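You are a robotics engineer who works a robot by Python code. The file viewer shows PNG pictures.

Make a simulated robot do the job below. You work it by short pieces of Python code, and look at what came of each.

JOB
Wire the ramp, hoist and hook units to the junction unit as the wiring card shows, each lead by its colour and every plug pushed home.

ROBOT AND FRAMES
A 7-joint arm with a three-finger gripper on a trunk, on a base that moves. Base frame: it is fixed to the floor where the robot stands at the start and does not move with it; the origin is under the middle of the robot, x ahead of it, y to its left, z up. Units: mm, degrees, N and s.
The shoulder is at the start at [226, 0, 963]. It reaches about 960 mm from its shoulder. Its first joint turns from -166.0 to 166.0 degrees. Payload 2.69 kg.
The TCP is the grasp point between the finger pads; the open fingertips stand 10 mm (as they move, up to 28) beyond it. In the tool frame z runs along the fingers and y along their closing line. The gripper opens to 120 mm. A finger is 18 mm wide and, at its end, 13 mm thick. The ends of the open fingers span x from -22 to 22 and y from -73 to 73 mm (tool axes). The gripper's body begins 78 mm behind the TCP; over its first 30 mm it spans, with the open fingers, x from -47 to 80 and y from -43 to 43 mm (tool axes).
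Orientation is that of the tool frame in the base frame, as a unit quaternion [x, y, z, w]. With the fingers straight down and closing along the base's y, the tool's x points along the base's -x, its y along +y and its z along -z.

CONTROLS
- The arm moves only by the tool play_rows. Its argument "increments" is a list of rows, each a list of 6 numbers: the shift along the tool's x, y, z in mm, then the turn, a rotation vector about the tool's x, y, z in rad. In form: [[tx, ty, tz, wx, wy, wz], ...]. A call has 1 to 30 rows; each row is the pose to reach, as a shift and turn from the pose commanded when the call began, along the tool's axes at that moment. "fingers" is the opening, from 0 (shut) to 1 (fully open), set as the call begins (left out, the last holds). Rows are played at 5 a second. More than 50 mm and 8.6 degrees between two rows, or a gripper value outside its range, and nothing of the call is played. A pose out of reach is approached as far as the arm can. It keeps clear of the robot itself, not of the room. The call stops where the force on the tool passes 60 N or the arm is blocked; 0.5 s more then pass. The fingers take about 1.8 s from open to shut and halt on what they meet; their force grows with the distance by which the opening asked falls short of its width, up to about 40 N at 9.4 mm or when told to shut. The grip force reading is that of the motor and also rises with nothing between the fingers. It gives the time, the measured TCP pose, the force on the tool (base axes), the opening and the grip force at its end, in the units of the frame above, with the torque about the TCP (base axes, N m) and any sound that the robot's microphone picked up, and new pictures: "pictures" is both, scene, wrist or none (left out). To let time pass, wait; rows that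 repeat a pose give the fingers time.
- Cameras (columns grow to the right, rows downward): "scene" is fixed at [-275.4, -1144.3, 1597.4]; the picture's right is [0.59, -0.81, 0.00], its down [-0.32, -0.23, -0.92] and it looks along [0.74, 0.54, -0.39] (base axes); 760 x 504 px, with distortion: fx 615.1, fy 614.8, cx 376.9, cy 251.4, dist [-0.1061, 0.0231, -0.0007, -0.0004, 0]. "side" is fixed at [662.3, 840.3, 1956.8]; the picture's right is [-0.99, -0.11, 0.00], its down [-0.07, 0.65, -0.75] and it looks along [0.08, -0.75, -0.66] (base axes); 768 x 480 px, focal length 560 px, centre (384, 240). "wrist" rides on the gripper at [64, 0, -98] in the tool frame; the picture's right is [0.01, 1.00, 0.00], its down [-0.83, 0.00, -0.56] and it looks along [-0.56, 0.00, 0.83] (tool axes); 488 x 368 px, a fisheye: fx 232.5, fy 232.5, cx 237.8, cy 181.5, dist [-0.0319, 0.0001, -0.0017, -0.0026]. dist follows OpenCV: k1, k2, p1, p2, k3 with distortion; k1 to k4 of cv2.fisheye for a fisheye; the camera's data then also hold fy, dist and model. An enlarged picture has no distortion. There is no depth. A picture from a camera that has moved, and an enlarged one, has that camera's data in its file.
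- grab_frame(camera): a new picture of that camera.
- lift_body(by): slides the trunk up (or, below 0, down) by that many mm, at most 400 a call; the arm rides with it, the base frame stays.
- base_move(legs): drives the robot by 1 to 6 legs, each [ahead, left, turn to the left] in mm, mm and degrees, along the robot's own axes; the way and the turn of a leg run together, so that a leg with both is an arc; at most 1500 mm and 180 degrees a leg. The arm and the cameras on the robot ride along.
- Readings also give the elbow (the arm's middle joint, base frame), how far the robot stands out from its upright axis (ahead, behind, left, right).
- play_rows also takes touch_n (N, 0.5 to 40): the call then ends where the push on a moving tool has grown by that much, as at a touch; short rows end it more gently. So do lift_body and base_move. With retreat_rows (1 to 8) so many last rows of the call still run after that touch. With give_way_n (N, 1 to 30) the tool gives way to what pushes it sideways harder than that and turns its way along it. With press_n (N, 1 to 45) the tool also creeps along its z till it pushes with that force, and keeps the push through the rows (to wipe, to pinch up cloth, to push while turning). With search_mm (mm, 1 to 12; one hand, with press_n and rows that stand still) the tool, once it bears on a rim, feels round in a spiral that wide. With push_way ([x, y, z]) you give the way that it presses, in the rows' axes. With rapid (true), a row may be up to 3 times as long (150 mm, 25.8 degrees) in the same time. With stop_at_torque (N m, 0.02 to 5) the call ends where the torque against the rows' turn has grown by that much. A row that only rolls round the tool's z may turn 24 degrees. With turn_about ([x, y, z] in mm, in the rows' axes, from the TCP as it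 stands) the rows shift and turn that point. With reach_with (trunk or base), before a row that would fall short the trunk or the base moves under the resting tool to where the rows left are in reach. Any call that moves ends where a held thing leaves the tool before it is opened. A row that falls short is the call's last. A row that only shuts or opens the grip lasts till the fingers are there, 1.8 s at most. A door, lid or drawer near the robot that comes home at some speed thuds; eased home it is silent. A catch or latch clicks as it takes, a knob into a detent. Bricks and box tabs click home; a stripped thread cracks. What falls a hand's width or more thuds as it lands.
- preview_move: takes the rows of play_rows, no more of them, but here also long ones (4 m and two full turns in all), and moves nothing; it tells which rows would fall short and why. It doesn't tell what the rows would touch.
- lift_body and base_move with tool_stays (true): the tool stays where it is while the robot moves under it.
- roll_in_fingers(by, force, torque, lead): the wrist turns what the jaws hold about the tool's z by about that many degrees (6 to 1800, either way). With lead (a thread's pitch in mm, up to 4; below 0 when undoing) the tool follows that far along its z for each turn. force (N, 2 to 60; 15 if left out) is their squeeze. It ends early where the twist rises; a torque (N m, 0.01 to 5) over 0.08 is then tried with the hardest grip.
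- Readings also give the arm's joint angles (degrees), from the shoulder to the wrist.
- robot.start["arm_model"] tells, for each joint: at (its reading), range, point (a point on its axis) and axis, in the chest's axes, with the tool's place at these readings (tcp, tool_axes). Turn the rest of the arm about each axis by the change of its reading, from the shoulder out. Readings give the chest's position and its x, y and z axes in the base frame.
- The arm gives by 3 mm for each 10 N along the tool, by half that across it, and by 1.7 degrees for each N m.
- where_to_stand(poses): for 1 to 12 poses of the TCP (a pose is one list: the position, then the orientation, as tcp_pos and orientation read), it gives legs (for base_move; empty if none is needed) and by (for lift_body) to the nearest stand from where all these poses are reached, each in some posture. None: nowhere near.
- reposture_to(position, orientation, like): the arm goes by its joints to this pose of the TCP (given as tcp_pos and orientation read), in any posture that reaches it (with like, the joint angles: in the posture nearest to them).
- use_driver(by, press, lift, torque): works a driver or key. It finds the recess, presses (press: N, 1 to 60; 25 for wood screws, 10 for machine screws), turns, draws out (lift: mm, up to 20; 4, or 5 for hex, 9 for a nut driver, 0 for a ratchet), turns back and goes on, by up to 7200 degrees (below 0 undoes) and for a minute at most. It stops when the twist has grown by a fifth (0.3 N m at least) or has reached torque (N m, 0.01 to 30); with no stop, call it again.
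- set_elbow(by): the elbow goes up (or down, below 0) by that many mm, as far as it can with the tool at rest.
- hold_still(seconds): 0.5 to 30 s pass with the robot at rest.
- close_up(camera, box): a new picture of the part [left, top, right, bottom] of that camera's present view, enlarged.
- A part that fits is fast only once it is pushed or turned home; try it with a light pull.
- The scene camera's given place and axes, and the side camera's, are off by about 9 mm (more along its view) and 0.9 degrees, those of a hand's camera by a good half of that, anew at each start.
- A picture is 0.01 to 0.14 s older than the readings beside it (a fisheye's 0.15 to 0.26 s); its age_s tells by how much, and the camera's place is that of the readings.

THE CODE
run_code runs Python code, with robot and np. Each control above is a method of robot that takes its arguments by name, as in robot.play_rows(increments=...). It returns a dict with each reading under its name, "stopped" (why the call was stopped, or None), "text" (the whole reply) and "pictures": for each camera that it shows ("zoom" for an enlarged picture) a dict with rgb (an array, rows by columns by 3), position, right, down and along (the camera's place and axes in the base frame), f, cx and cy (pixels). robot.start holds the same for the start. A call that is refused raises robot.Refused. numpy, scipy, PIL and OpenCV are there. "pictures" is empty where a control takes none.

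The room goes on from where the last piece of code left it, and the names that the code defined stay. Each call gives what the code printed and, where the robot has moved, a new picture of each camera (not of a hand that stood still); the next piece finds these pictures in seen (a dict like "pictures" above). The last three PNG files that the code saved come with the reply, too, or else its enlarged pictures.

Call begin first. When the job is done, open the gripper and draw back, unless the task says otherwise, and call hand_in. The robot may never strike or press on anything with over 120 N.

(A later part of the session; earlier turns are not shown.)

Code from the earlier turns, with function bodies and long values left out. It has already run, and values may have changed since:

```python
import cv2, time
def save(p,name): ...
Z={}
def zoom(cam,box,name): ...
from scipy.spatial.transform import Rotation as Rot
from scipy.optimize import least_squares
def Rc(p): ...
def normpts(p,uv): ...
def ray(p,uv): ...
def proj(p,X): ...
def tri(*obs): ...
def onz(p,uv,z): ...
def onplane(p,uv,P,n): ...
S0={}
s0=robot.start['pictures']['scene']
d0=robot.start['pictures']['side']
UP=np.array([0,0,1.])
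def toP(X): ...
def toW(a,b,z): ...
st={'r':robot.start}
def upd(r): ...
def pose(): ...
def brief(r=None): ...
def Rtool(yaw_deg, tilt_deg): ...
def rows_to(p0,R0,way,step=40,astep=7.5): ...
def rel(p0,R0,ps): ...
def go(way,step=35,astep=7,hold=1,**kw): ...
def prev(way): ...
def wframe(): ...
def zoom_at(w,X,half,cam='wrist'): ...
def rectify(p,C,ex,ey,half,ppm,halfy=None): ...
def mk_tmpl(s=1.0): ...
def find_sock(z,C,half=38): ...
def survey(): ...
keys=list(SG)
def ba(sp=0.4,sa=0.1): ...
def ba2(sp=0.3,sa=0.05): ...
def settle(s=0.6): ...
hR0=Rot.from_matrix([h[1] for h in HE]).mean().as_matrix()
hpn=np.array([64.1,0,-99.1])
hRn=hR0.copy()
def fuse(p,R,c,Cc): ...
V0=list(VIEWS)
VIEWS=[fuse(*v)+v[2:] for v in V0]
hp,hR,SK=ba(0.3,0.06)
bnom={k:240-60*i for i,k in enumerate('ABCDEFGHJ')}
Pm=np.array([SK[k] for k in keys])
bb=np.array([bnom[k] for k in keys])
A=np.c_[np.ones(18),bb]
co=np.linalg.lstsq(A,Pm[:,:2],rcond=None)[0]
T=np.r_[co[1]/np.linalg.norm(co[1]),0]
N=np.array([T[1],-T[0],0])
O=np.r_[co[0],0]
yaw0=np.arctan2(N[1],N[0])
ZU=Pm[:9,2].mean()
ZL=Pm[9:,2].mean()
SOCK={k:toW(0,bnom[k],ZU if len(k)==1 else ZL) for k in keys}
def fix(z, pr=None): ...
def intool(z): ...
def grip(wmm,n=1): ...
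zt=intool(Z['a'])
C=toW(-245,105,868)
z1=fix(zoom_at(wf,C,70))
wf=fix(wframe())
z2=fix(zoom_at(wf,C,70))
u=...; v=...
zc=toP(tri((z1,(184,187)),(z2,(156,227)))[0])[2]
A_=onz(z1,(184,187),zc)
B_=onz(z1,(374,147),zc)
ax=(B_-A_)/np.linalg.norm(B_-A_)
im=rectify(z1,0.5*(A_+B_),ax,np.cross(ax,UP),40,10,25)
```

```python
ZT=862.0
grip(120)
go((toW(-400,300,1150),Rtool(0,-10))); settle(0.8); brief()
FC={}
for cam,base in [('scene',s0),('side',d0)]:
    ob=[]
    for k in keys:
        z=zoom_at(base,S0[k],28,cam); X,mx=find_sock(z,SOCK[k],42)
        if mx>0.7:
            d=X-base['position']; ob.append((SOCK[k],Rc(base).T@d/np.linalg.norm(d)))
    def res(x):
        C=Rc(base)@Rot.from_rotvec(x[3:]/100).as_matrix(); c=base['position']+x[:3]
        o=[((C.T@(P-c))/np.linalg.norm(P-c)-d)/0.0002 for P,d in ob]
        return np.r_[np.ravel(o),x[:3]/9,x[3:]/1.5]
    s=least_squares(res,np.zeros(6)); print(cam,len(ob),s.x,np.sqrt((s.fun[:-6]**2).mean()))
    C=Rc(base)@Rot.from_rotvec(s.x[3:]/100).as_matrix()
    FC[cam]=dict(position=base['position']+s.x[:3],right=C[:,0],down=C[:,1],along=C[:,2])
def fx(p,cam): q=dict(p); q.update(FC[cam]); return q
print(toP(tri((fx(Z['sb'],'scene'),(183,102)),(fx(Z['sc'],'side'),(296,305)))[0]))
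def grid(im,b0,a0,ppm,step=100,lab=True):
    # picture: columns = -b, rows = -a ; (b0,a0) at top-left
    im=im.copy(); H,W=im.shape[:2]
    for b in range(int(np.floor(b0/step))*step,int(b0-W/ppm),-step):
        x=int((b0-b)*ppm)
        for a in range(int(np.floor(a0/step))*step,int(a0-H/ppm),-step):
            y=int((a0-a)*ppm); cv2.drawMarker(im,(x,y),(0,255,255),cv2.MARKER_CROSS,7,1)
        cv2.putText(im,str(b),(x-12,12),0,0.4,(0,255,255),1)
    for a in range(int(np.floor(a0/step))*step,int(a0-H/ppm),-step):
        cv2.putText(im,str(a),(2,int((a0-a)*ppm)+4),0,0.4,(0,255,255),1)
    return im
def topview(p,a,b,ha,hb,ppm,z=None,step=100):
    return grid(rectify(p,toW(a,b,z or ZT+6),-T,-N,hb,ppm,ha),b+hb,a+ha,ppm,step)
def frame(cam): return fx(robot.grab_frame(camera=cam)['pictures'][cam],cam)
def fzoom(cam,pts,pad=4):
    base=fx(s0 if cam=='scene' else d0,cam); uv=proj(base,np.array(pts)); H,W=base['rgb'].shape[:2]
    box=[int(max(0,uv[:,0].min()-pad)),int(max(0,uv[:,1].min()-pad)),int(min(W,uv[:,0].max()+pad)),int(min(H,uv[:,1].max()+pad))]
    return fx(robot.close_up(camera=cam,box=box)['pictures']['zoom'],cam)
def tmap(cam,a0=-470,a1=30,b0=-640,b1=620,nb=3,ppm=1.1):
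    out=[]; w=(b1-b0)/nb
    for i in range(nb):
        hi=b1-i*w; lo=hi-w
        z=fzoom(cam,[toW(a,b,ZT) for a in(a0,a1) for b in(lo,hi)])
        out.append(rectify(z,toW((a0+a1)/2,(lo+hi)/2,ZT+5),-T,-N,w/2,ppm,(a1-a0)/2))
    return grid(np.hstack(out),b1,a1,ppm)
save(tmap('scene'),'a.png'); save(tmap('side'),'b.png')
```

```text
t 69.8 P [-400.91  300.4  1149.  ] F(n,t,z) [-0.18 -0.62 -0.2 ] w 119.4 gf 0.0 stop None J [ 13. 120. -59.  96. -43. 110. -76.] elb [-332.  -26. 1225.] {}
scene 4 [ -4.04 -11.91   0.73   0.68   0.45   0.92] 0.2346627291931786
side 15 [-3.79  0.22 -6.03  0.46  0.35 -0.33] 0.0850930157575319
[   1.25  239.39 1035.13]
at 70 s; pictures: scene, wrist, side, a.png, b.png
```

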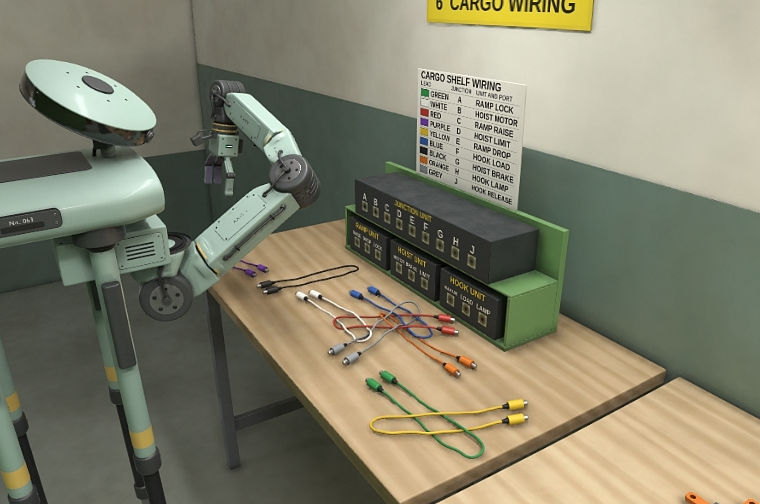

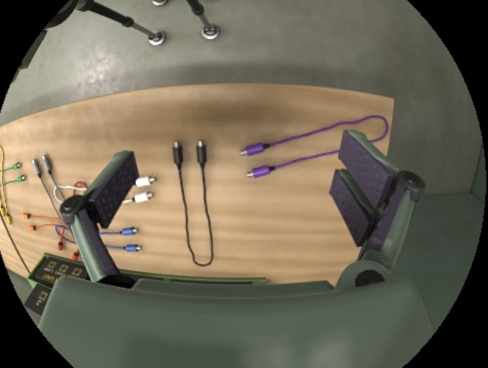

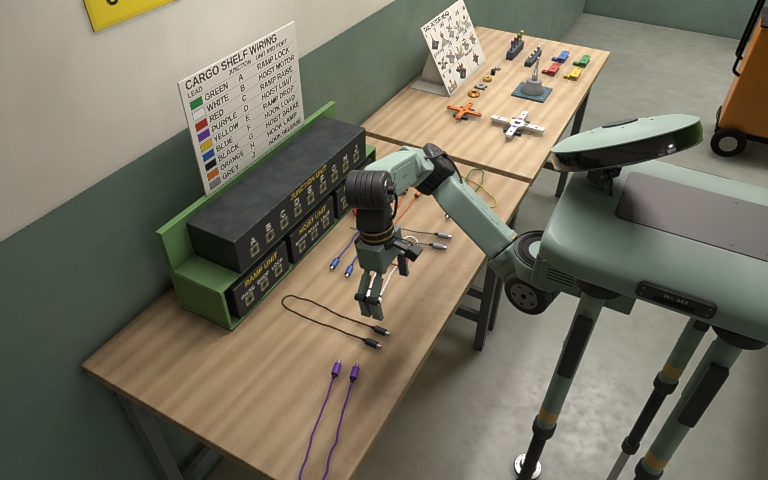

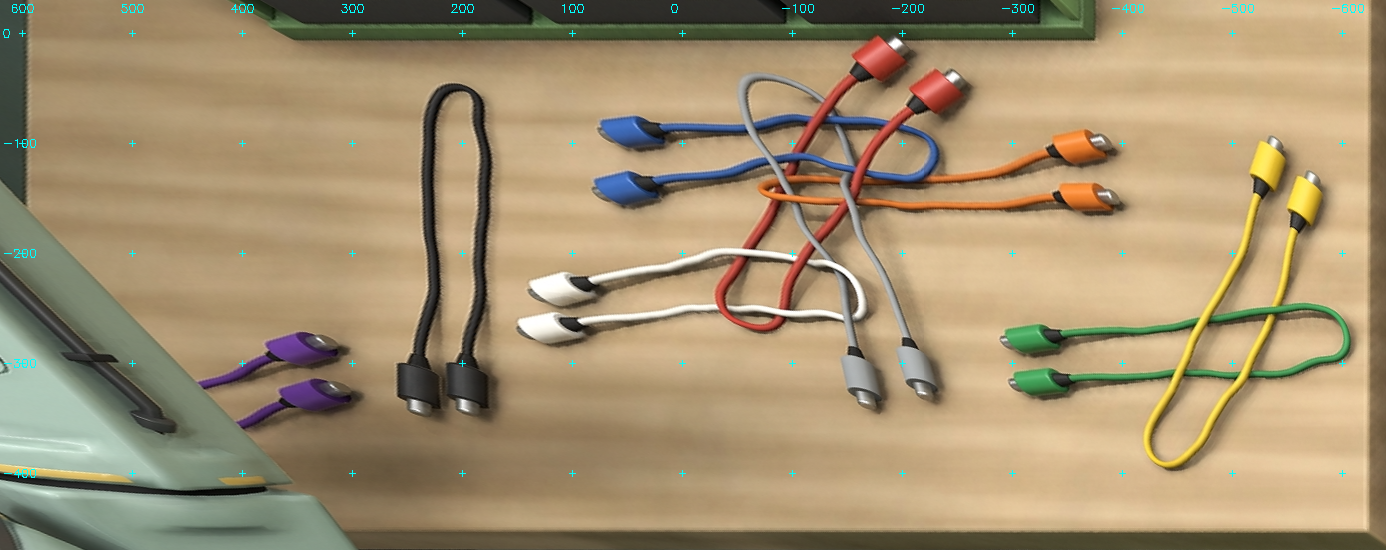

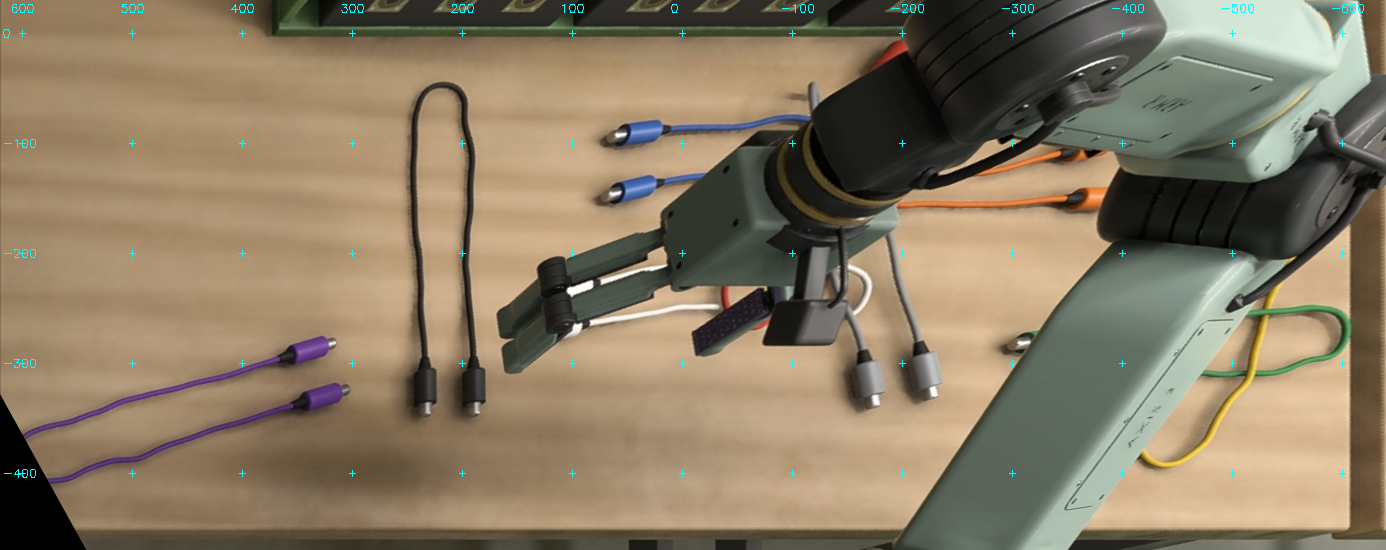

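```python
for cam,base in [('scene',s0)]:
    ob=[]; b2=fx(base,cam)
    for k in keys:
        z=fx(zoom_at(b2,SOCK[k],28,cam),cam); X,mx=find_sock(z,SOCK[k],30)
        if mx>0.7:
            d=X-b2['position']; ob.append((SOCK[k],Rc(b2).T@d/np.linalg.norm(d)))
    def res(x):
        C=Rc(base)@Rot.from_rotvec(x[3:]/100).as_matrix(); c=base['position']+x[:3]
        o=[((C.T@(P-c))/np.linalg.norm(P-c)-d)/0.0001 for P,d in ob]
        return np.r_[np.ravel(o),x[:3]/9,x[3:]/1.5]
    s=least_squares(res,np.zeros(6)); print(cam,len(ob),s.x,np.sqrt((s.fun[:-6]**2).mean()))
    C=Rc(base)@Rot.from_rotvec(s.x[3:]/100).as_matrix()
    FC[cam]=dict(position=base['position']+s.x[:3],right=C[:,0],down=C[:,1],along=C[:,2])
zoom('scene',[325,295,440,350],'c')
go((toW(-200,-120,1020),Rtool(0,-20))); settle(0.8); brief()
def wzoom(pts,pad=3,w=None):
    w=w or fix(wframe()); uv=proj(w,np.array(pts)); H,W=w['rgb'].shape[:2]
    box=[int(max(0,uv[:,0].min()-pad)),int(max(0,uv[:,1].min()-pad)),int(min(W,uv[:,0].max()+pad)),int(min(H,uv[:,1].max()+pad))]
    return fix(robot.close_up(camera='wrist',box=box)['pictures']['zoom'])
def wtop(a,b,ha,hb,ppm,z=None,step=50):
    zz=wzoom([toW(a+i*ha,b+j*hb,ZT+5) for i in(-1,0,1) for j in(-1,0,1)])
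    return topview(zz,a,b,ha,hb,ppm,z,step)
save(wtop(-110,-140,80,100,4.5),'a.png'); save(wtop(-230,-110,70,100,4.5),'b.png'); save(Z['c'],'c.png')
```

```text
scene 18 [ -5.87 -16.68  -2.6    0.99   0.22   0.74] 0.24764101750517206
OFF by 3.7 mm 0.2 deg
t 73.9 P [-197.91 -120.08 1023.2 ] F(n,t,z) [ 0.04 -0.09  0.2 ] w 119.4 gf 0.0 stop None J [  61.  114.  -83.   86.  -56.  115. -149.] elb [-448. -258. 1181.] {}
at 74 s; pictures: scene, wrist, side, a.png, b.png, c.png
```

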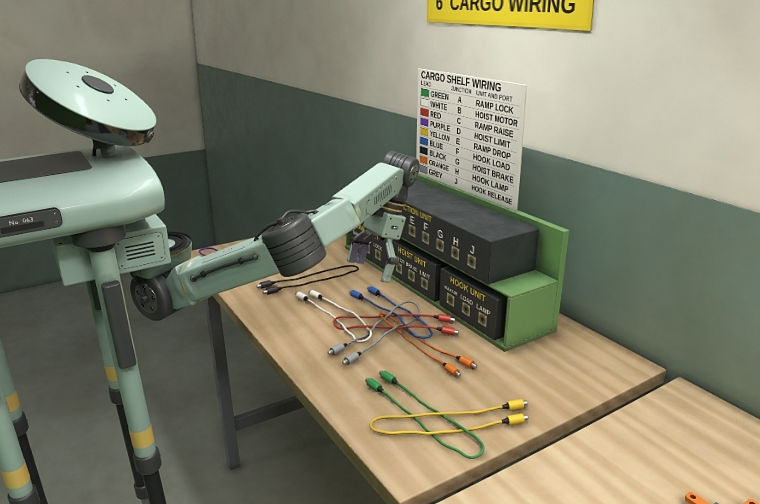

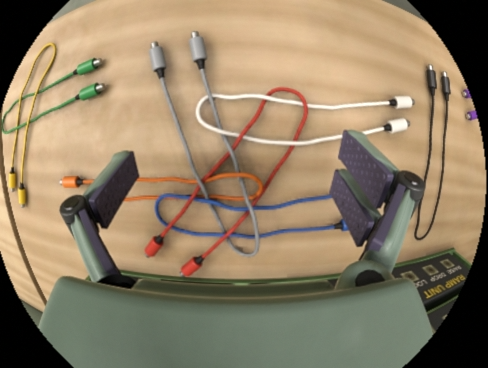

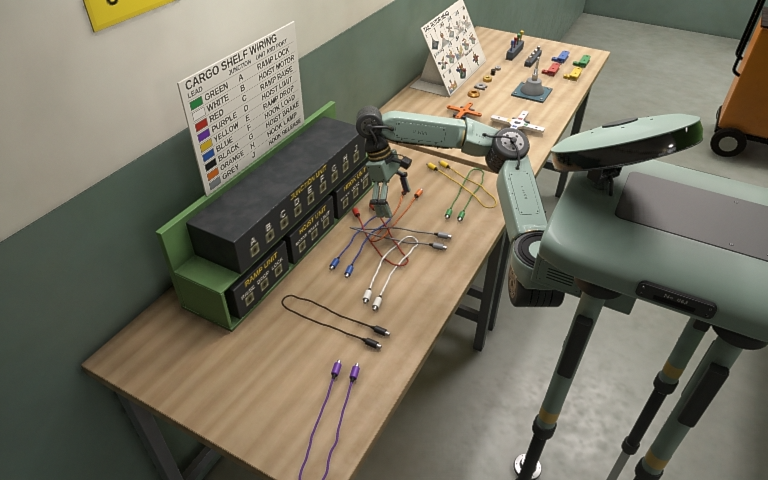

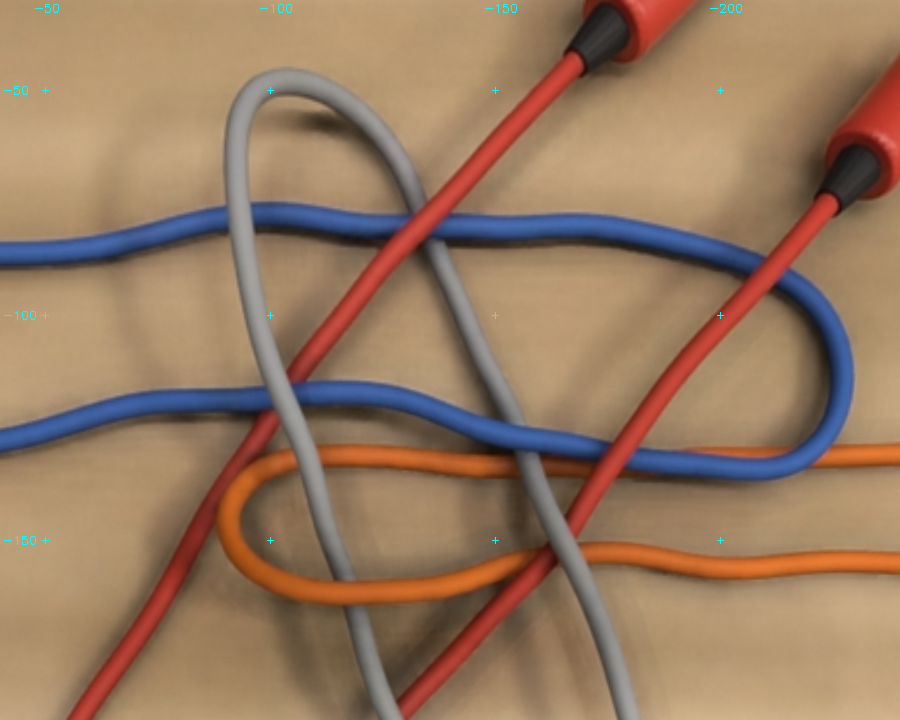

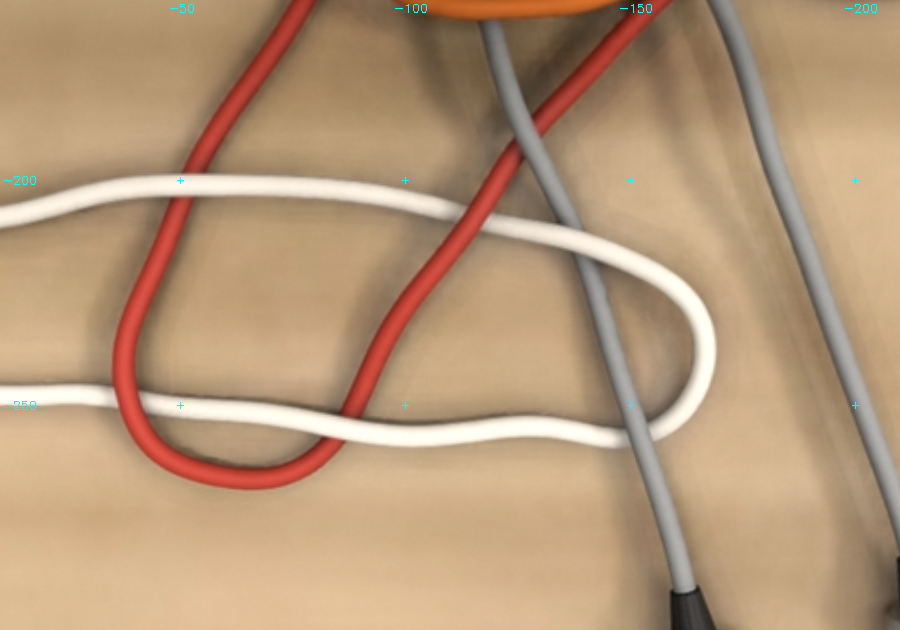

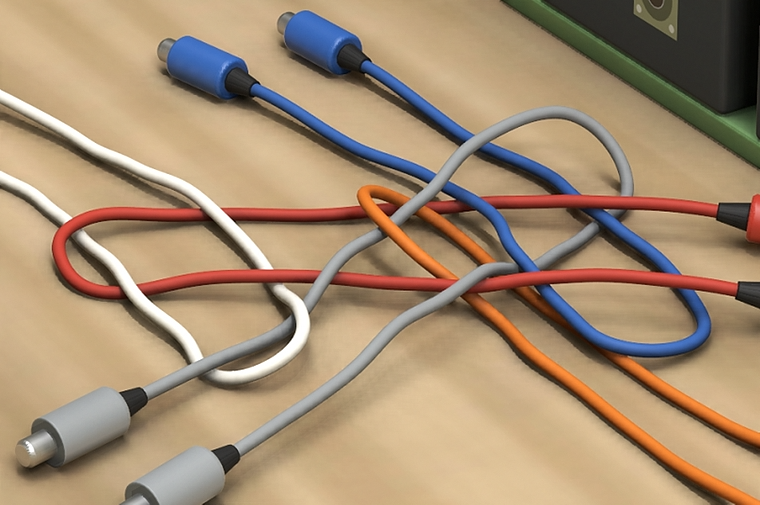

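```python
def vview(p,a,b,z,ha,hz,ppm):
    im=rectify(p,toW(a,b,z),N,-UP,ha,ppm,hz).copy()
    for aa in range(int(np.ceil((a-ha)/10))*10,int(a+ha),10):
        for zz in range(int(np.ceil((z-hz)/10))*10,int(z+hz),10):
            cv2.drawMarker(im,(int((aa-a+ha)*ppm),int((z+hz-zz)*ppm)),(0,255,255),cv2.MARKER_CROSS,5,1)
            if aa==int(np.ceil((a-ha)/10))*10: cv2.putText(im,str(zz),(2,int((z+hz-zz)*ppm)),0,0.4,(0,255,255),1)
        if aa%20==0: cv2.putText(im,str(aa),(int((aa-a+ha)*ppm)-12,12),0,0.4,(0,255,255),1)
    return im
zs=fzoom('scene',[toW(a,-95,z) for a in(-170,-20) for z in (850,910)])
save(vview(zs,-95,-94,880,75,30,6),'a.png')
print(toP(fix(wframe())['position']),toP(FC['scene']['position']),toP(FC['side']['position']))
save(wtop(-90,-110,60,60,6,z=888,step=20),'b.png')
zs=fzoom('scene',[toW(a,b,ZT) for a in(-400,-90) for b in (-620,-290)])
save(topview(zs,-245,-455,160,170,2.5,step=50),'c.png')
```

```text
[-223.4  -118.08 1142.87] [ -861.76 -1228.3   1594.8 ] [-762.5   980.63 1950.77]
at 74 s; pictures: a.png, b.png, c.png
```

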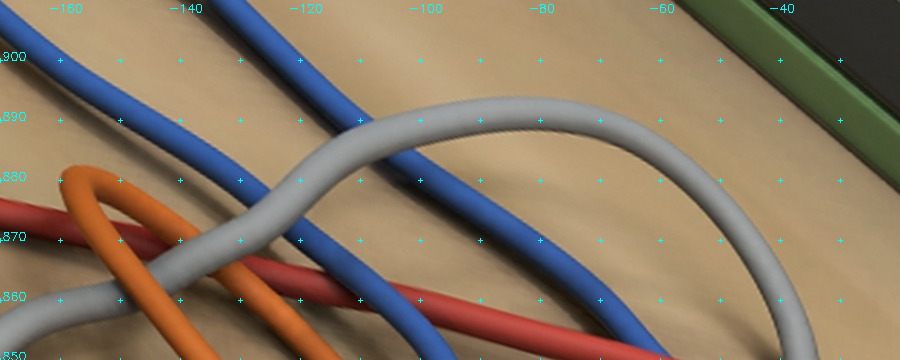

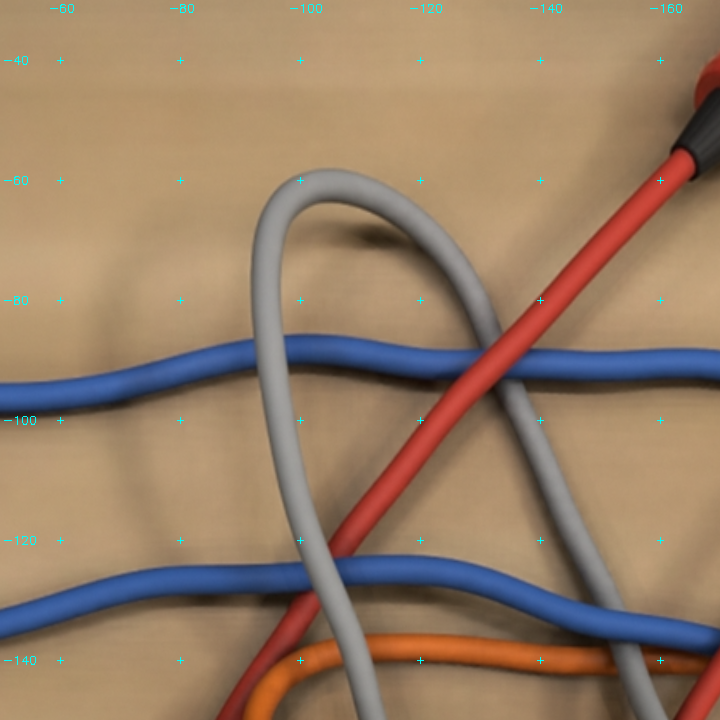

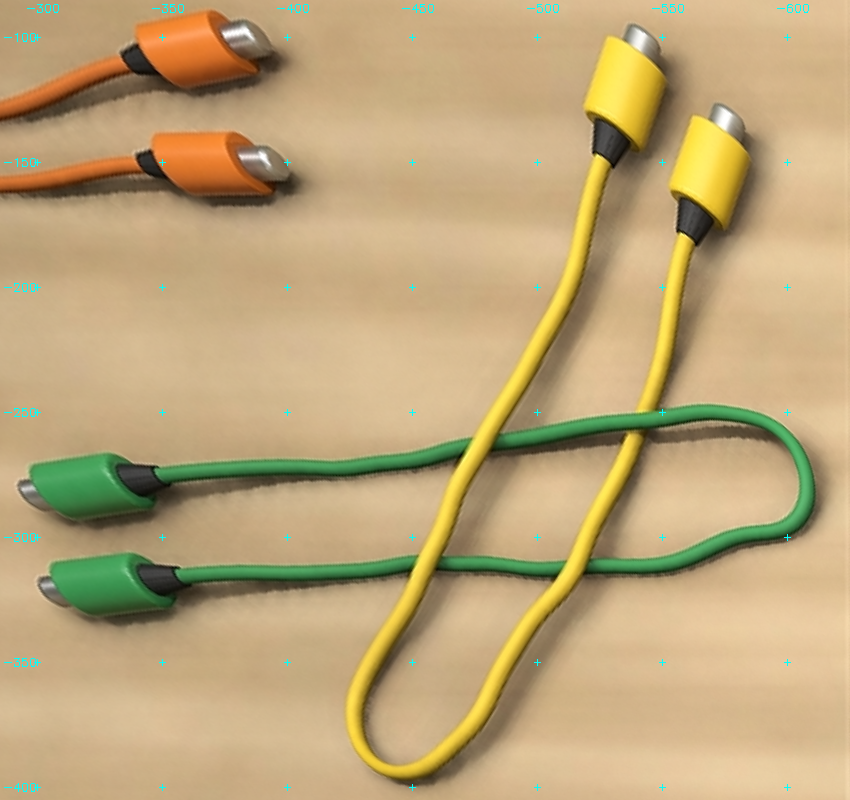

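```python
TIP=26.5
Rg=Rtool(8,5); tipP=toW(-92,-96.5,881); pg=tipP-Rg[:,2]*TIP
grip(30)
go((pg+UP*50,Rg)); settle(); 
go((pg,Rg),step=10,touch_n=4); settle(); brief()
zoom('wrist',[150,70,330,250],'a')
def look(cam,a,b,z,h,name):
    p=fzoom(cam,[toW(a+i*h,b+j*h,z+k*h*0.6) for i in(-1,1) for j in(-1,1) for k in(-1,1)]); save(p,name+'.png'); return p
look('side',-110,-110,890,70,'b'); look('scene',-110,-110,890,70,'c');
```

```text
t 80.0 P [-95.24 -95.59 908.4 ] F(n,t,z) [ 0.75 -0.23 -0.3 ] w 30.0 gf 0.0 stop None J [  60.  104.  -86.   94.  -78.   88. -153.] elb [-429. -276. 1117.] {}
at 80 s; pictures: scene, wrist, side, a.png, b.png, c.png
```

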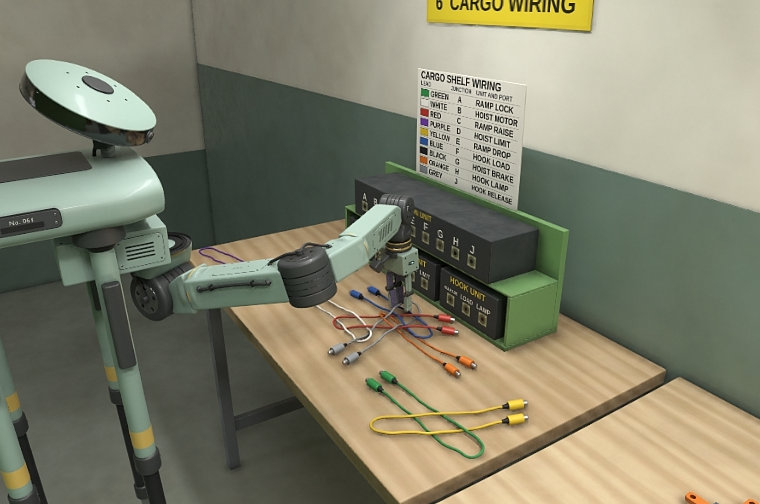

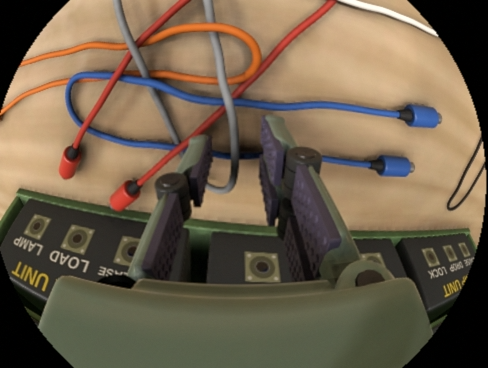

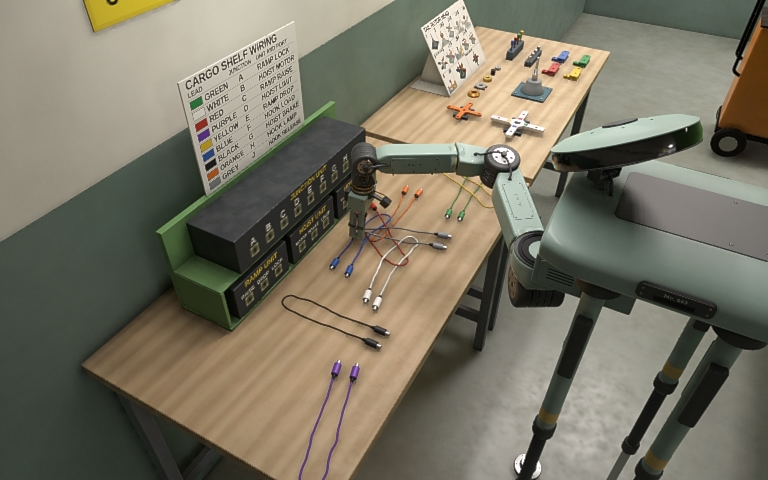

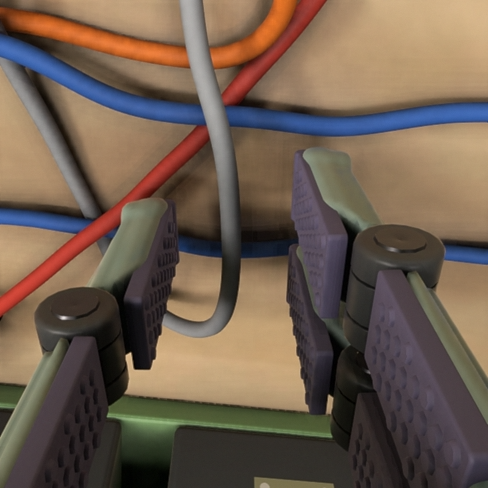

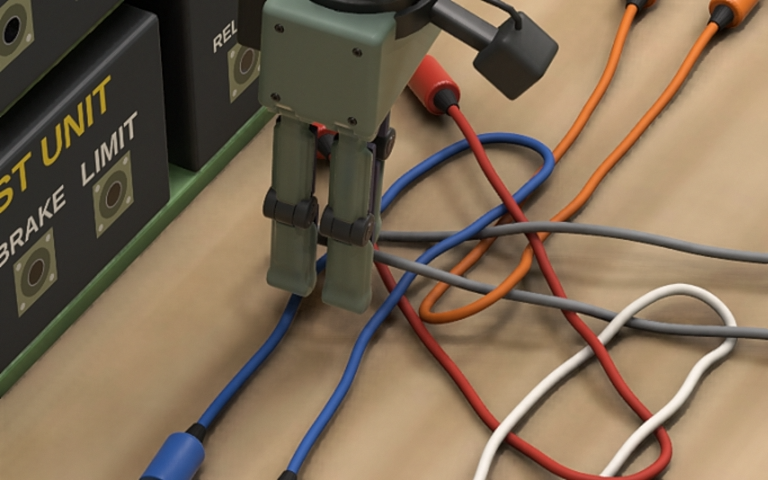

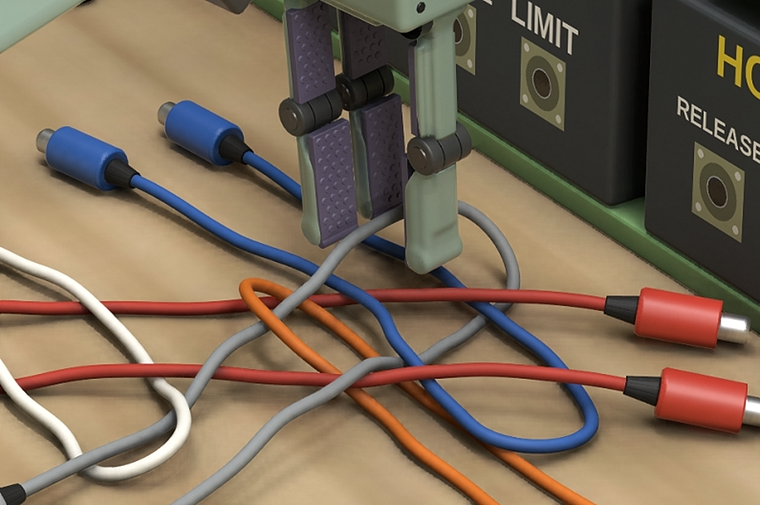

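```python
grip(0); settle(); brief()
go((pg+UP*80,Rg),step=8,touch_n=8); settle(); brief()
look('side',-150,-120,910,130,'b'); look('scene',-150,-120,910,130,'c');
```

```text
t 81.8 P [-95.24 -95.59 908.4 ] F(n,t,z) [0.28 0.12 0.4 ] w 3.0 gf 40.1 stop None J [  60.  104.  -86.   94.  -78.   88. -153.] elb [-429. -276. 1117.] {}
t 86.2 P [-93.71 -98.74 986.4 ] F(n,t,z) [ 0.15  0.17 -0.3 ] w 3.0 gf 39.7 stop None J [  60.  109.  -81.   88.  -73.   95. -156.] elb [-429. -265. 1149.] {}
at 86 s; pictures: scene, wrist, side, b.png, c.png
```

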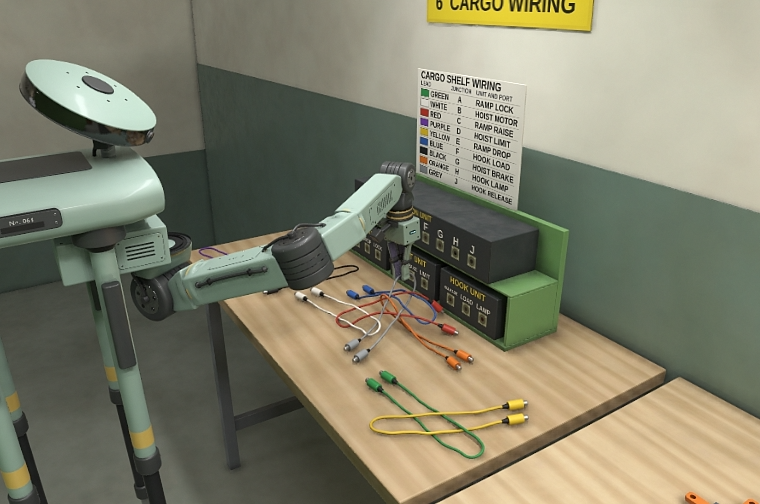

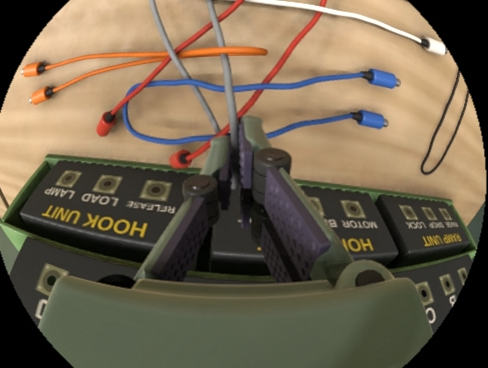

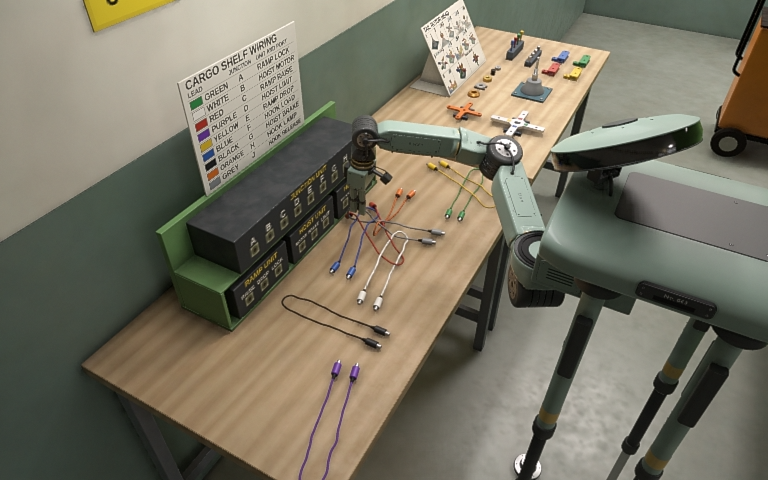

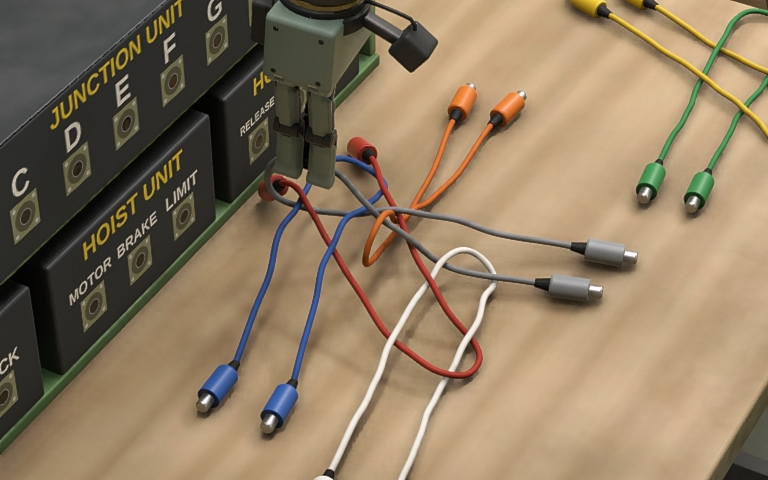

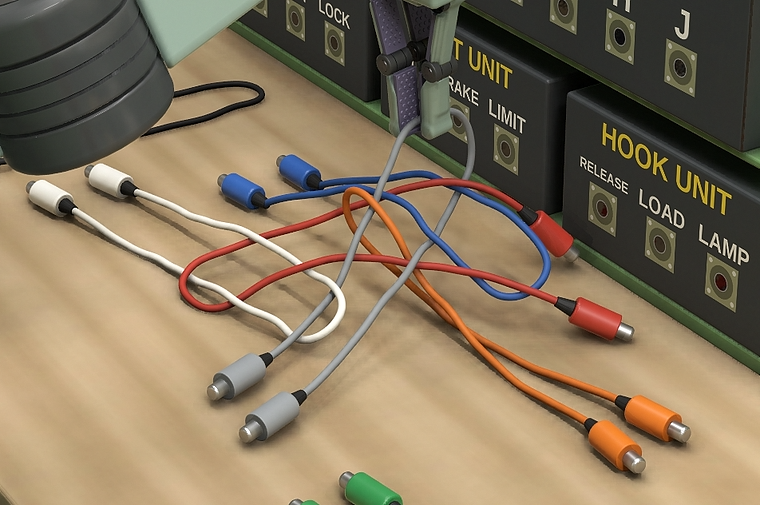

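```python
go((pg+UP*170-N*10,Rg),step=8,touch_n=8); settle(); brief()
look('side',-150,-120,950,150,'b'); look('scene',-150,-120,950,150,'c');
```

```text
OFF by 3.7 mm 0.1 deg
t 91.5 P [-101.85  -94.54 1078.6 ] F(n,t,z) [ 0.37  0.15 -0.6 ] w 3.0 gf 39.4 stop None J [  58.  116.  -76.   81.  -67.  102. -158.] elb [-433. -244. 1194.] {}
at 92 s; pictures: scene, wrist, side, b.png, c.png
```

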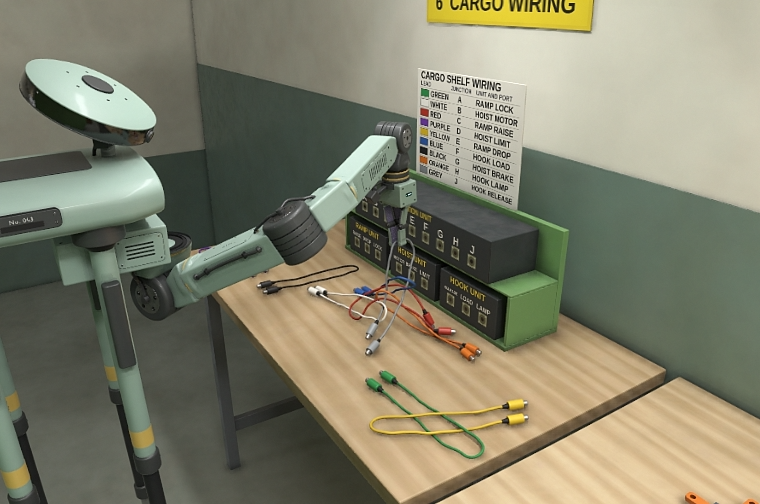

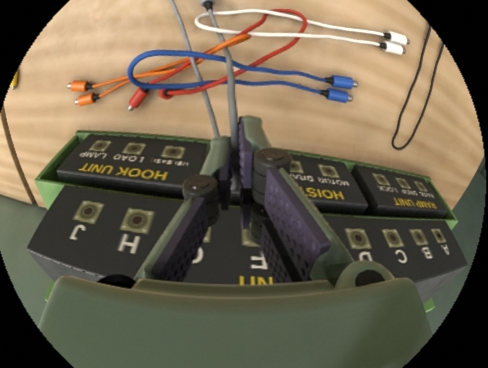

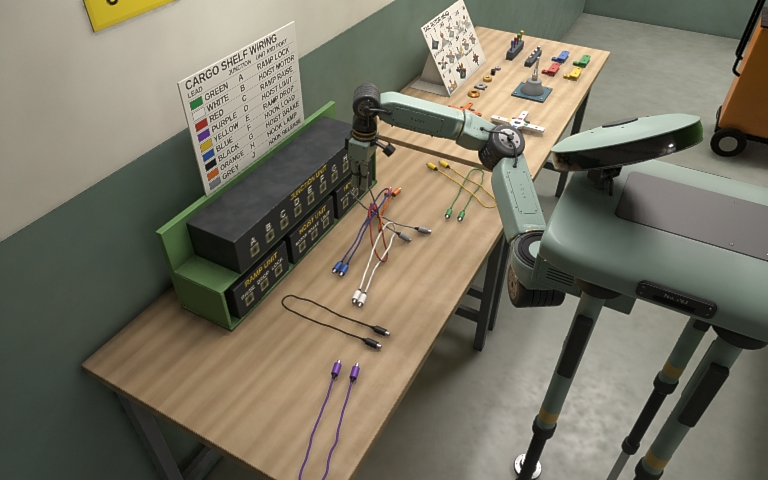

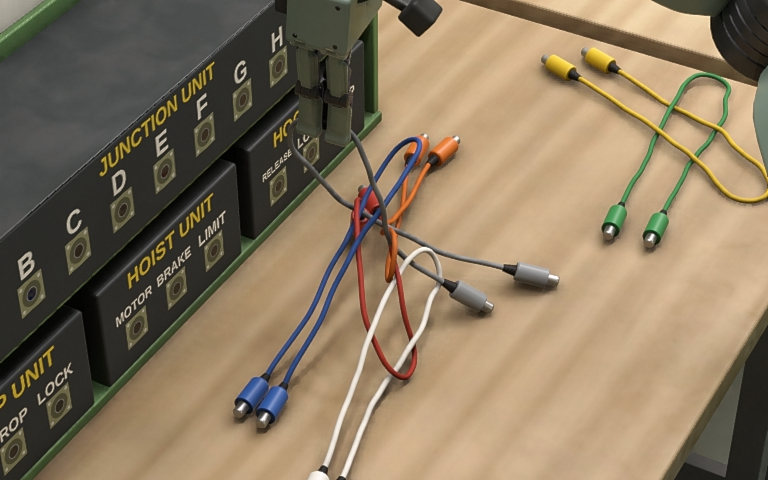

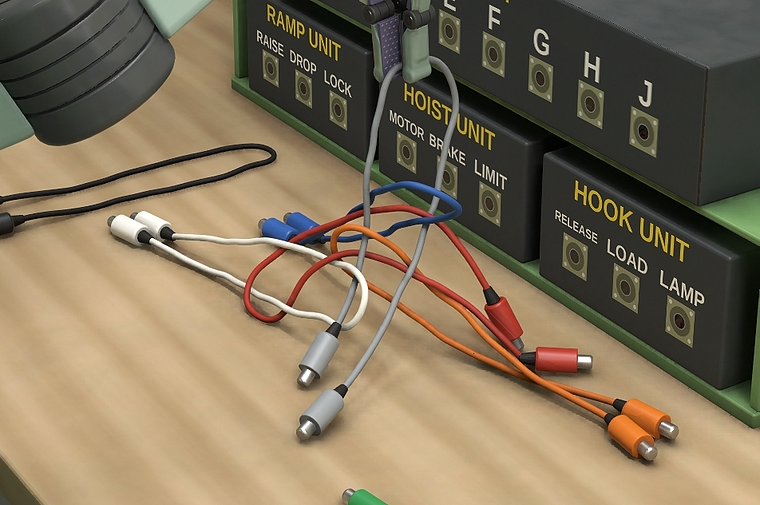

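```python
go((pg+UP*230-N*40,Rg),step=8,touch_n=8); settle(); brief()
look('side',-170,-120,960,130,'b'); look('scene',-170,-120,960,130,'c');
```

```text
t 95.3 P [-135.52  -98.47 1136.4 ] F(n,t,z) [ 0.51 -0.44 -0.4 ] w 3.0 gf 39.8 stop None J [  60.  118.  -69.   80.  -65.  109. -158.] elb [-450. -244. 1211.] {}
at 95 s; pictures: scene, wrist, side, b.png, c.png
```

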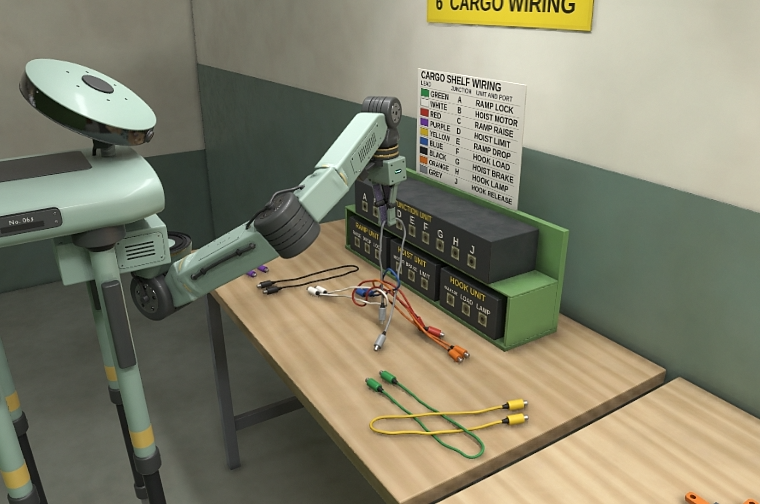

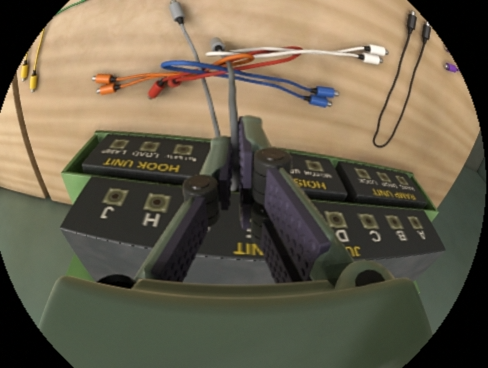

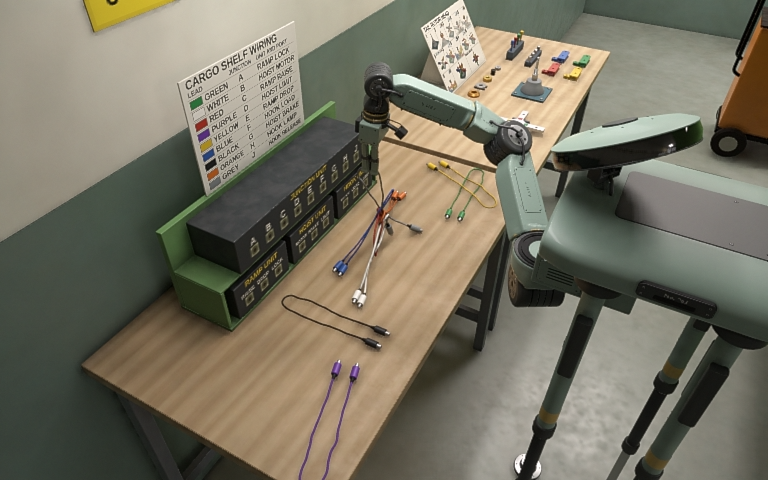

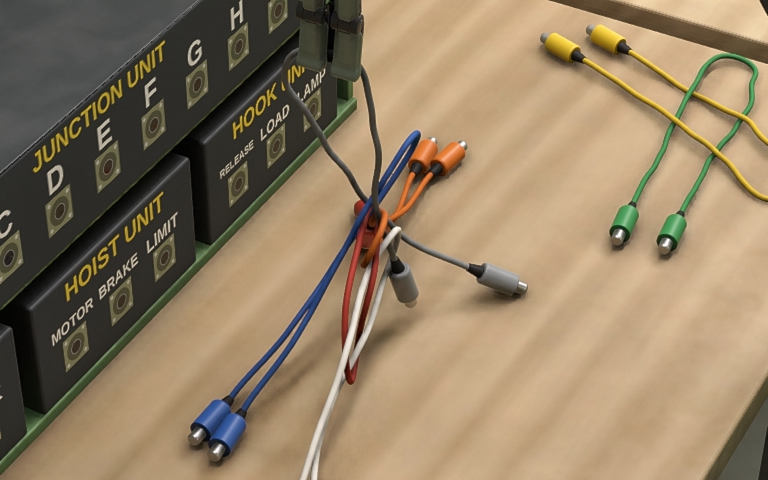

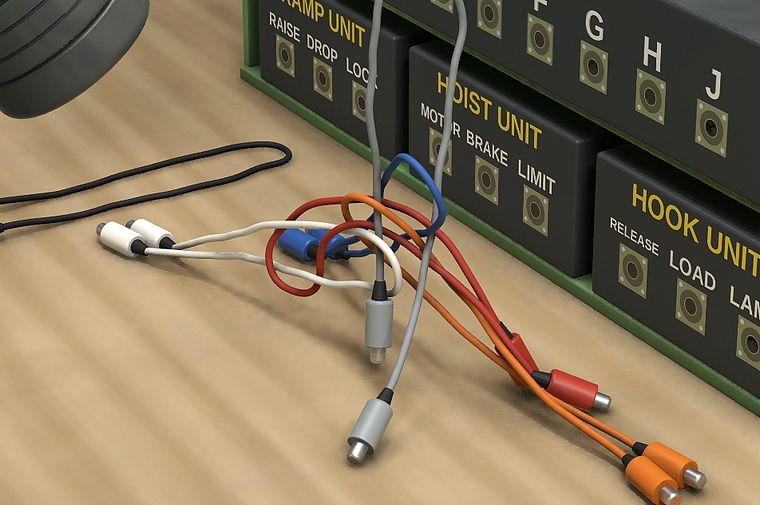

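```python
go((pg+UP*275-N*40,Rg),step=8,touch_n=8); settle(1.5); brief(); print(st['r']['text'][-200:])
look('side',-170,-120,970,130,'b'); look('scene',-170,-120,970,130,'c');
```

```text
t 99.1 P [-135.79  -96.53 1181.2 ] F(n,t,z) [ 0.47 -0.35 -0.9 ] w 3.0 gf 39.5 stop None J [  57.  122.  -68.   72.  -65.  114. -160.] elb [-441. -221. 1231.] {}
 y, heading: [196.2, -19.2, -22.3]
stands out: [765.0, 306.0, 306.0, 306.0]
chest position: [312.8, -67.6, 1030.1]
chest axes: [[0.9246, -0.381, -0.0001], [0.381, 0.9246, 0.0], [0.0001, -0.0001, 1.0]]
at 99 s; pictures: scene, wrist, side, b.png, c.png
```

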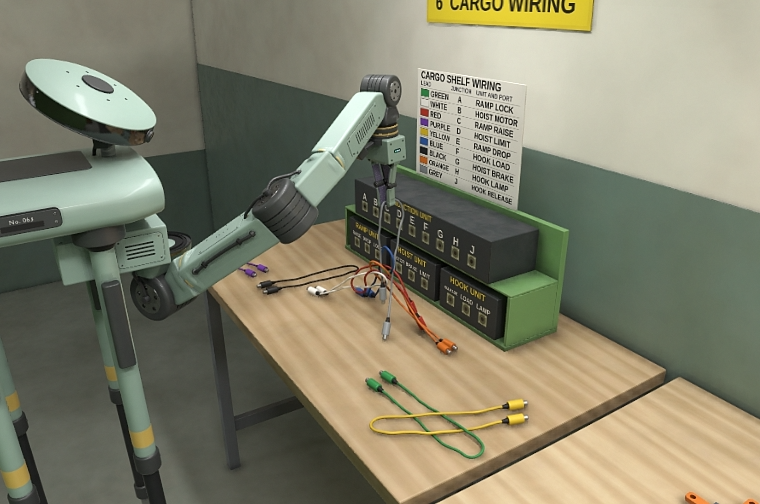

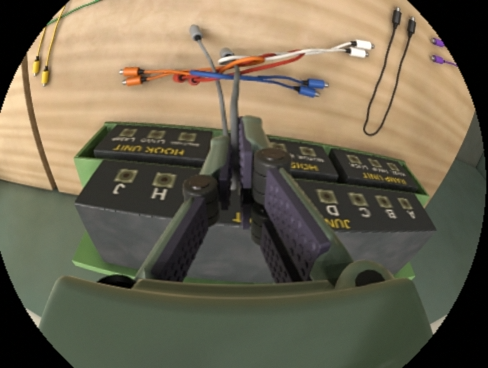

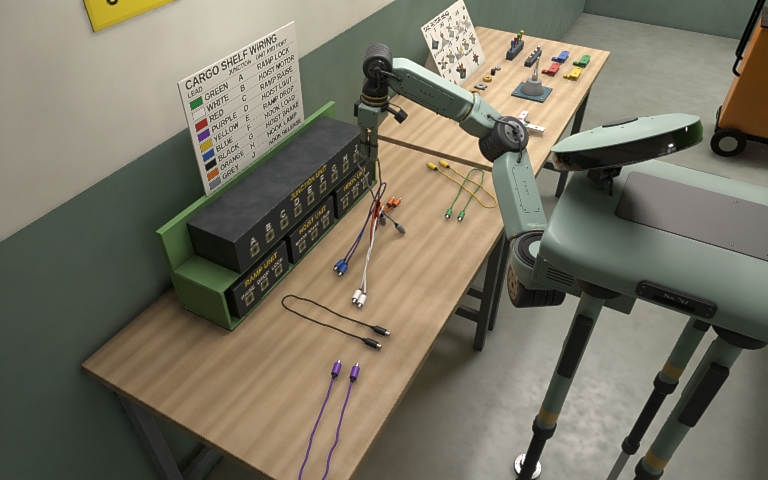

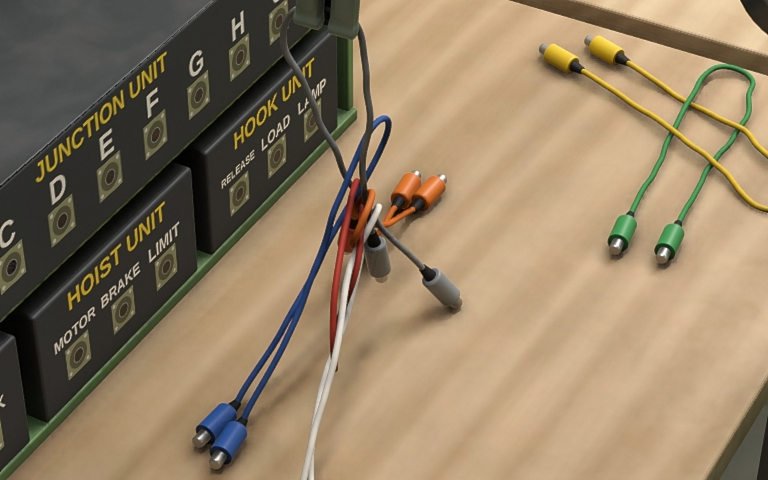

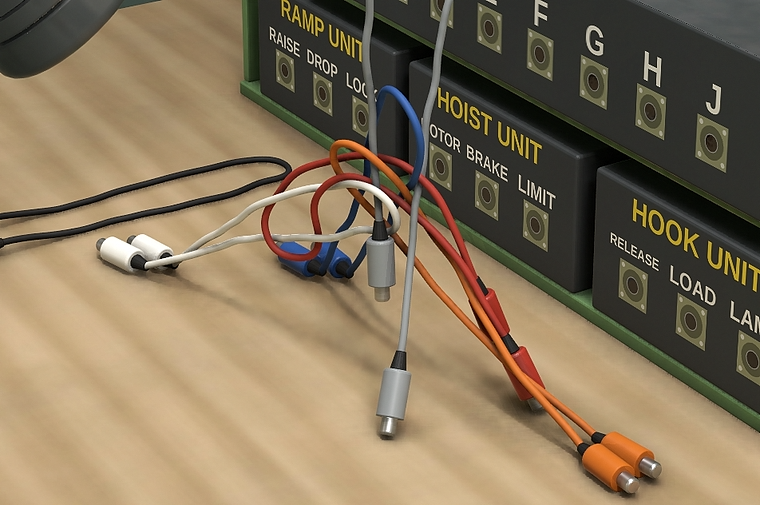

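```python
Rg2=Rtool(8,15)
go((pg+UP*320-N*45,Rg2),step=6,astep=2,touch_n=8); settle(1.5); brief(); print([k for k in st['r'].keys()])
look('side',-170,-120,980,130,'b'); look('scene',-170,-120,980,130,'c');
```

```text
t 102.9 P [-137.85  -96.52 1228.9 ] F(n,t,z) [ 0.15  0.93 -1.3 ] w 3.0 gf 40.0 stop None J [  60.  122.  -59.   73.  -68.  111. -160.] elb [-459. -230. 1237.] {}
['stopped', 'text', 'time', 'tcp_pos', 'orientation', 'ft_force', 'mean force', 'wrist_torque', 'grip_width', 'grasp_force', 'joint angles', 'elbow', 'trunk travel left (down, up)', 'robot x, y, heading', 'stands out', 'chest position', 'chest axes', 'pictures']
at 103 s; pictures: scene, wrist, side, b.png, c.png
```

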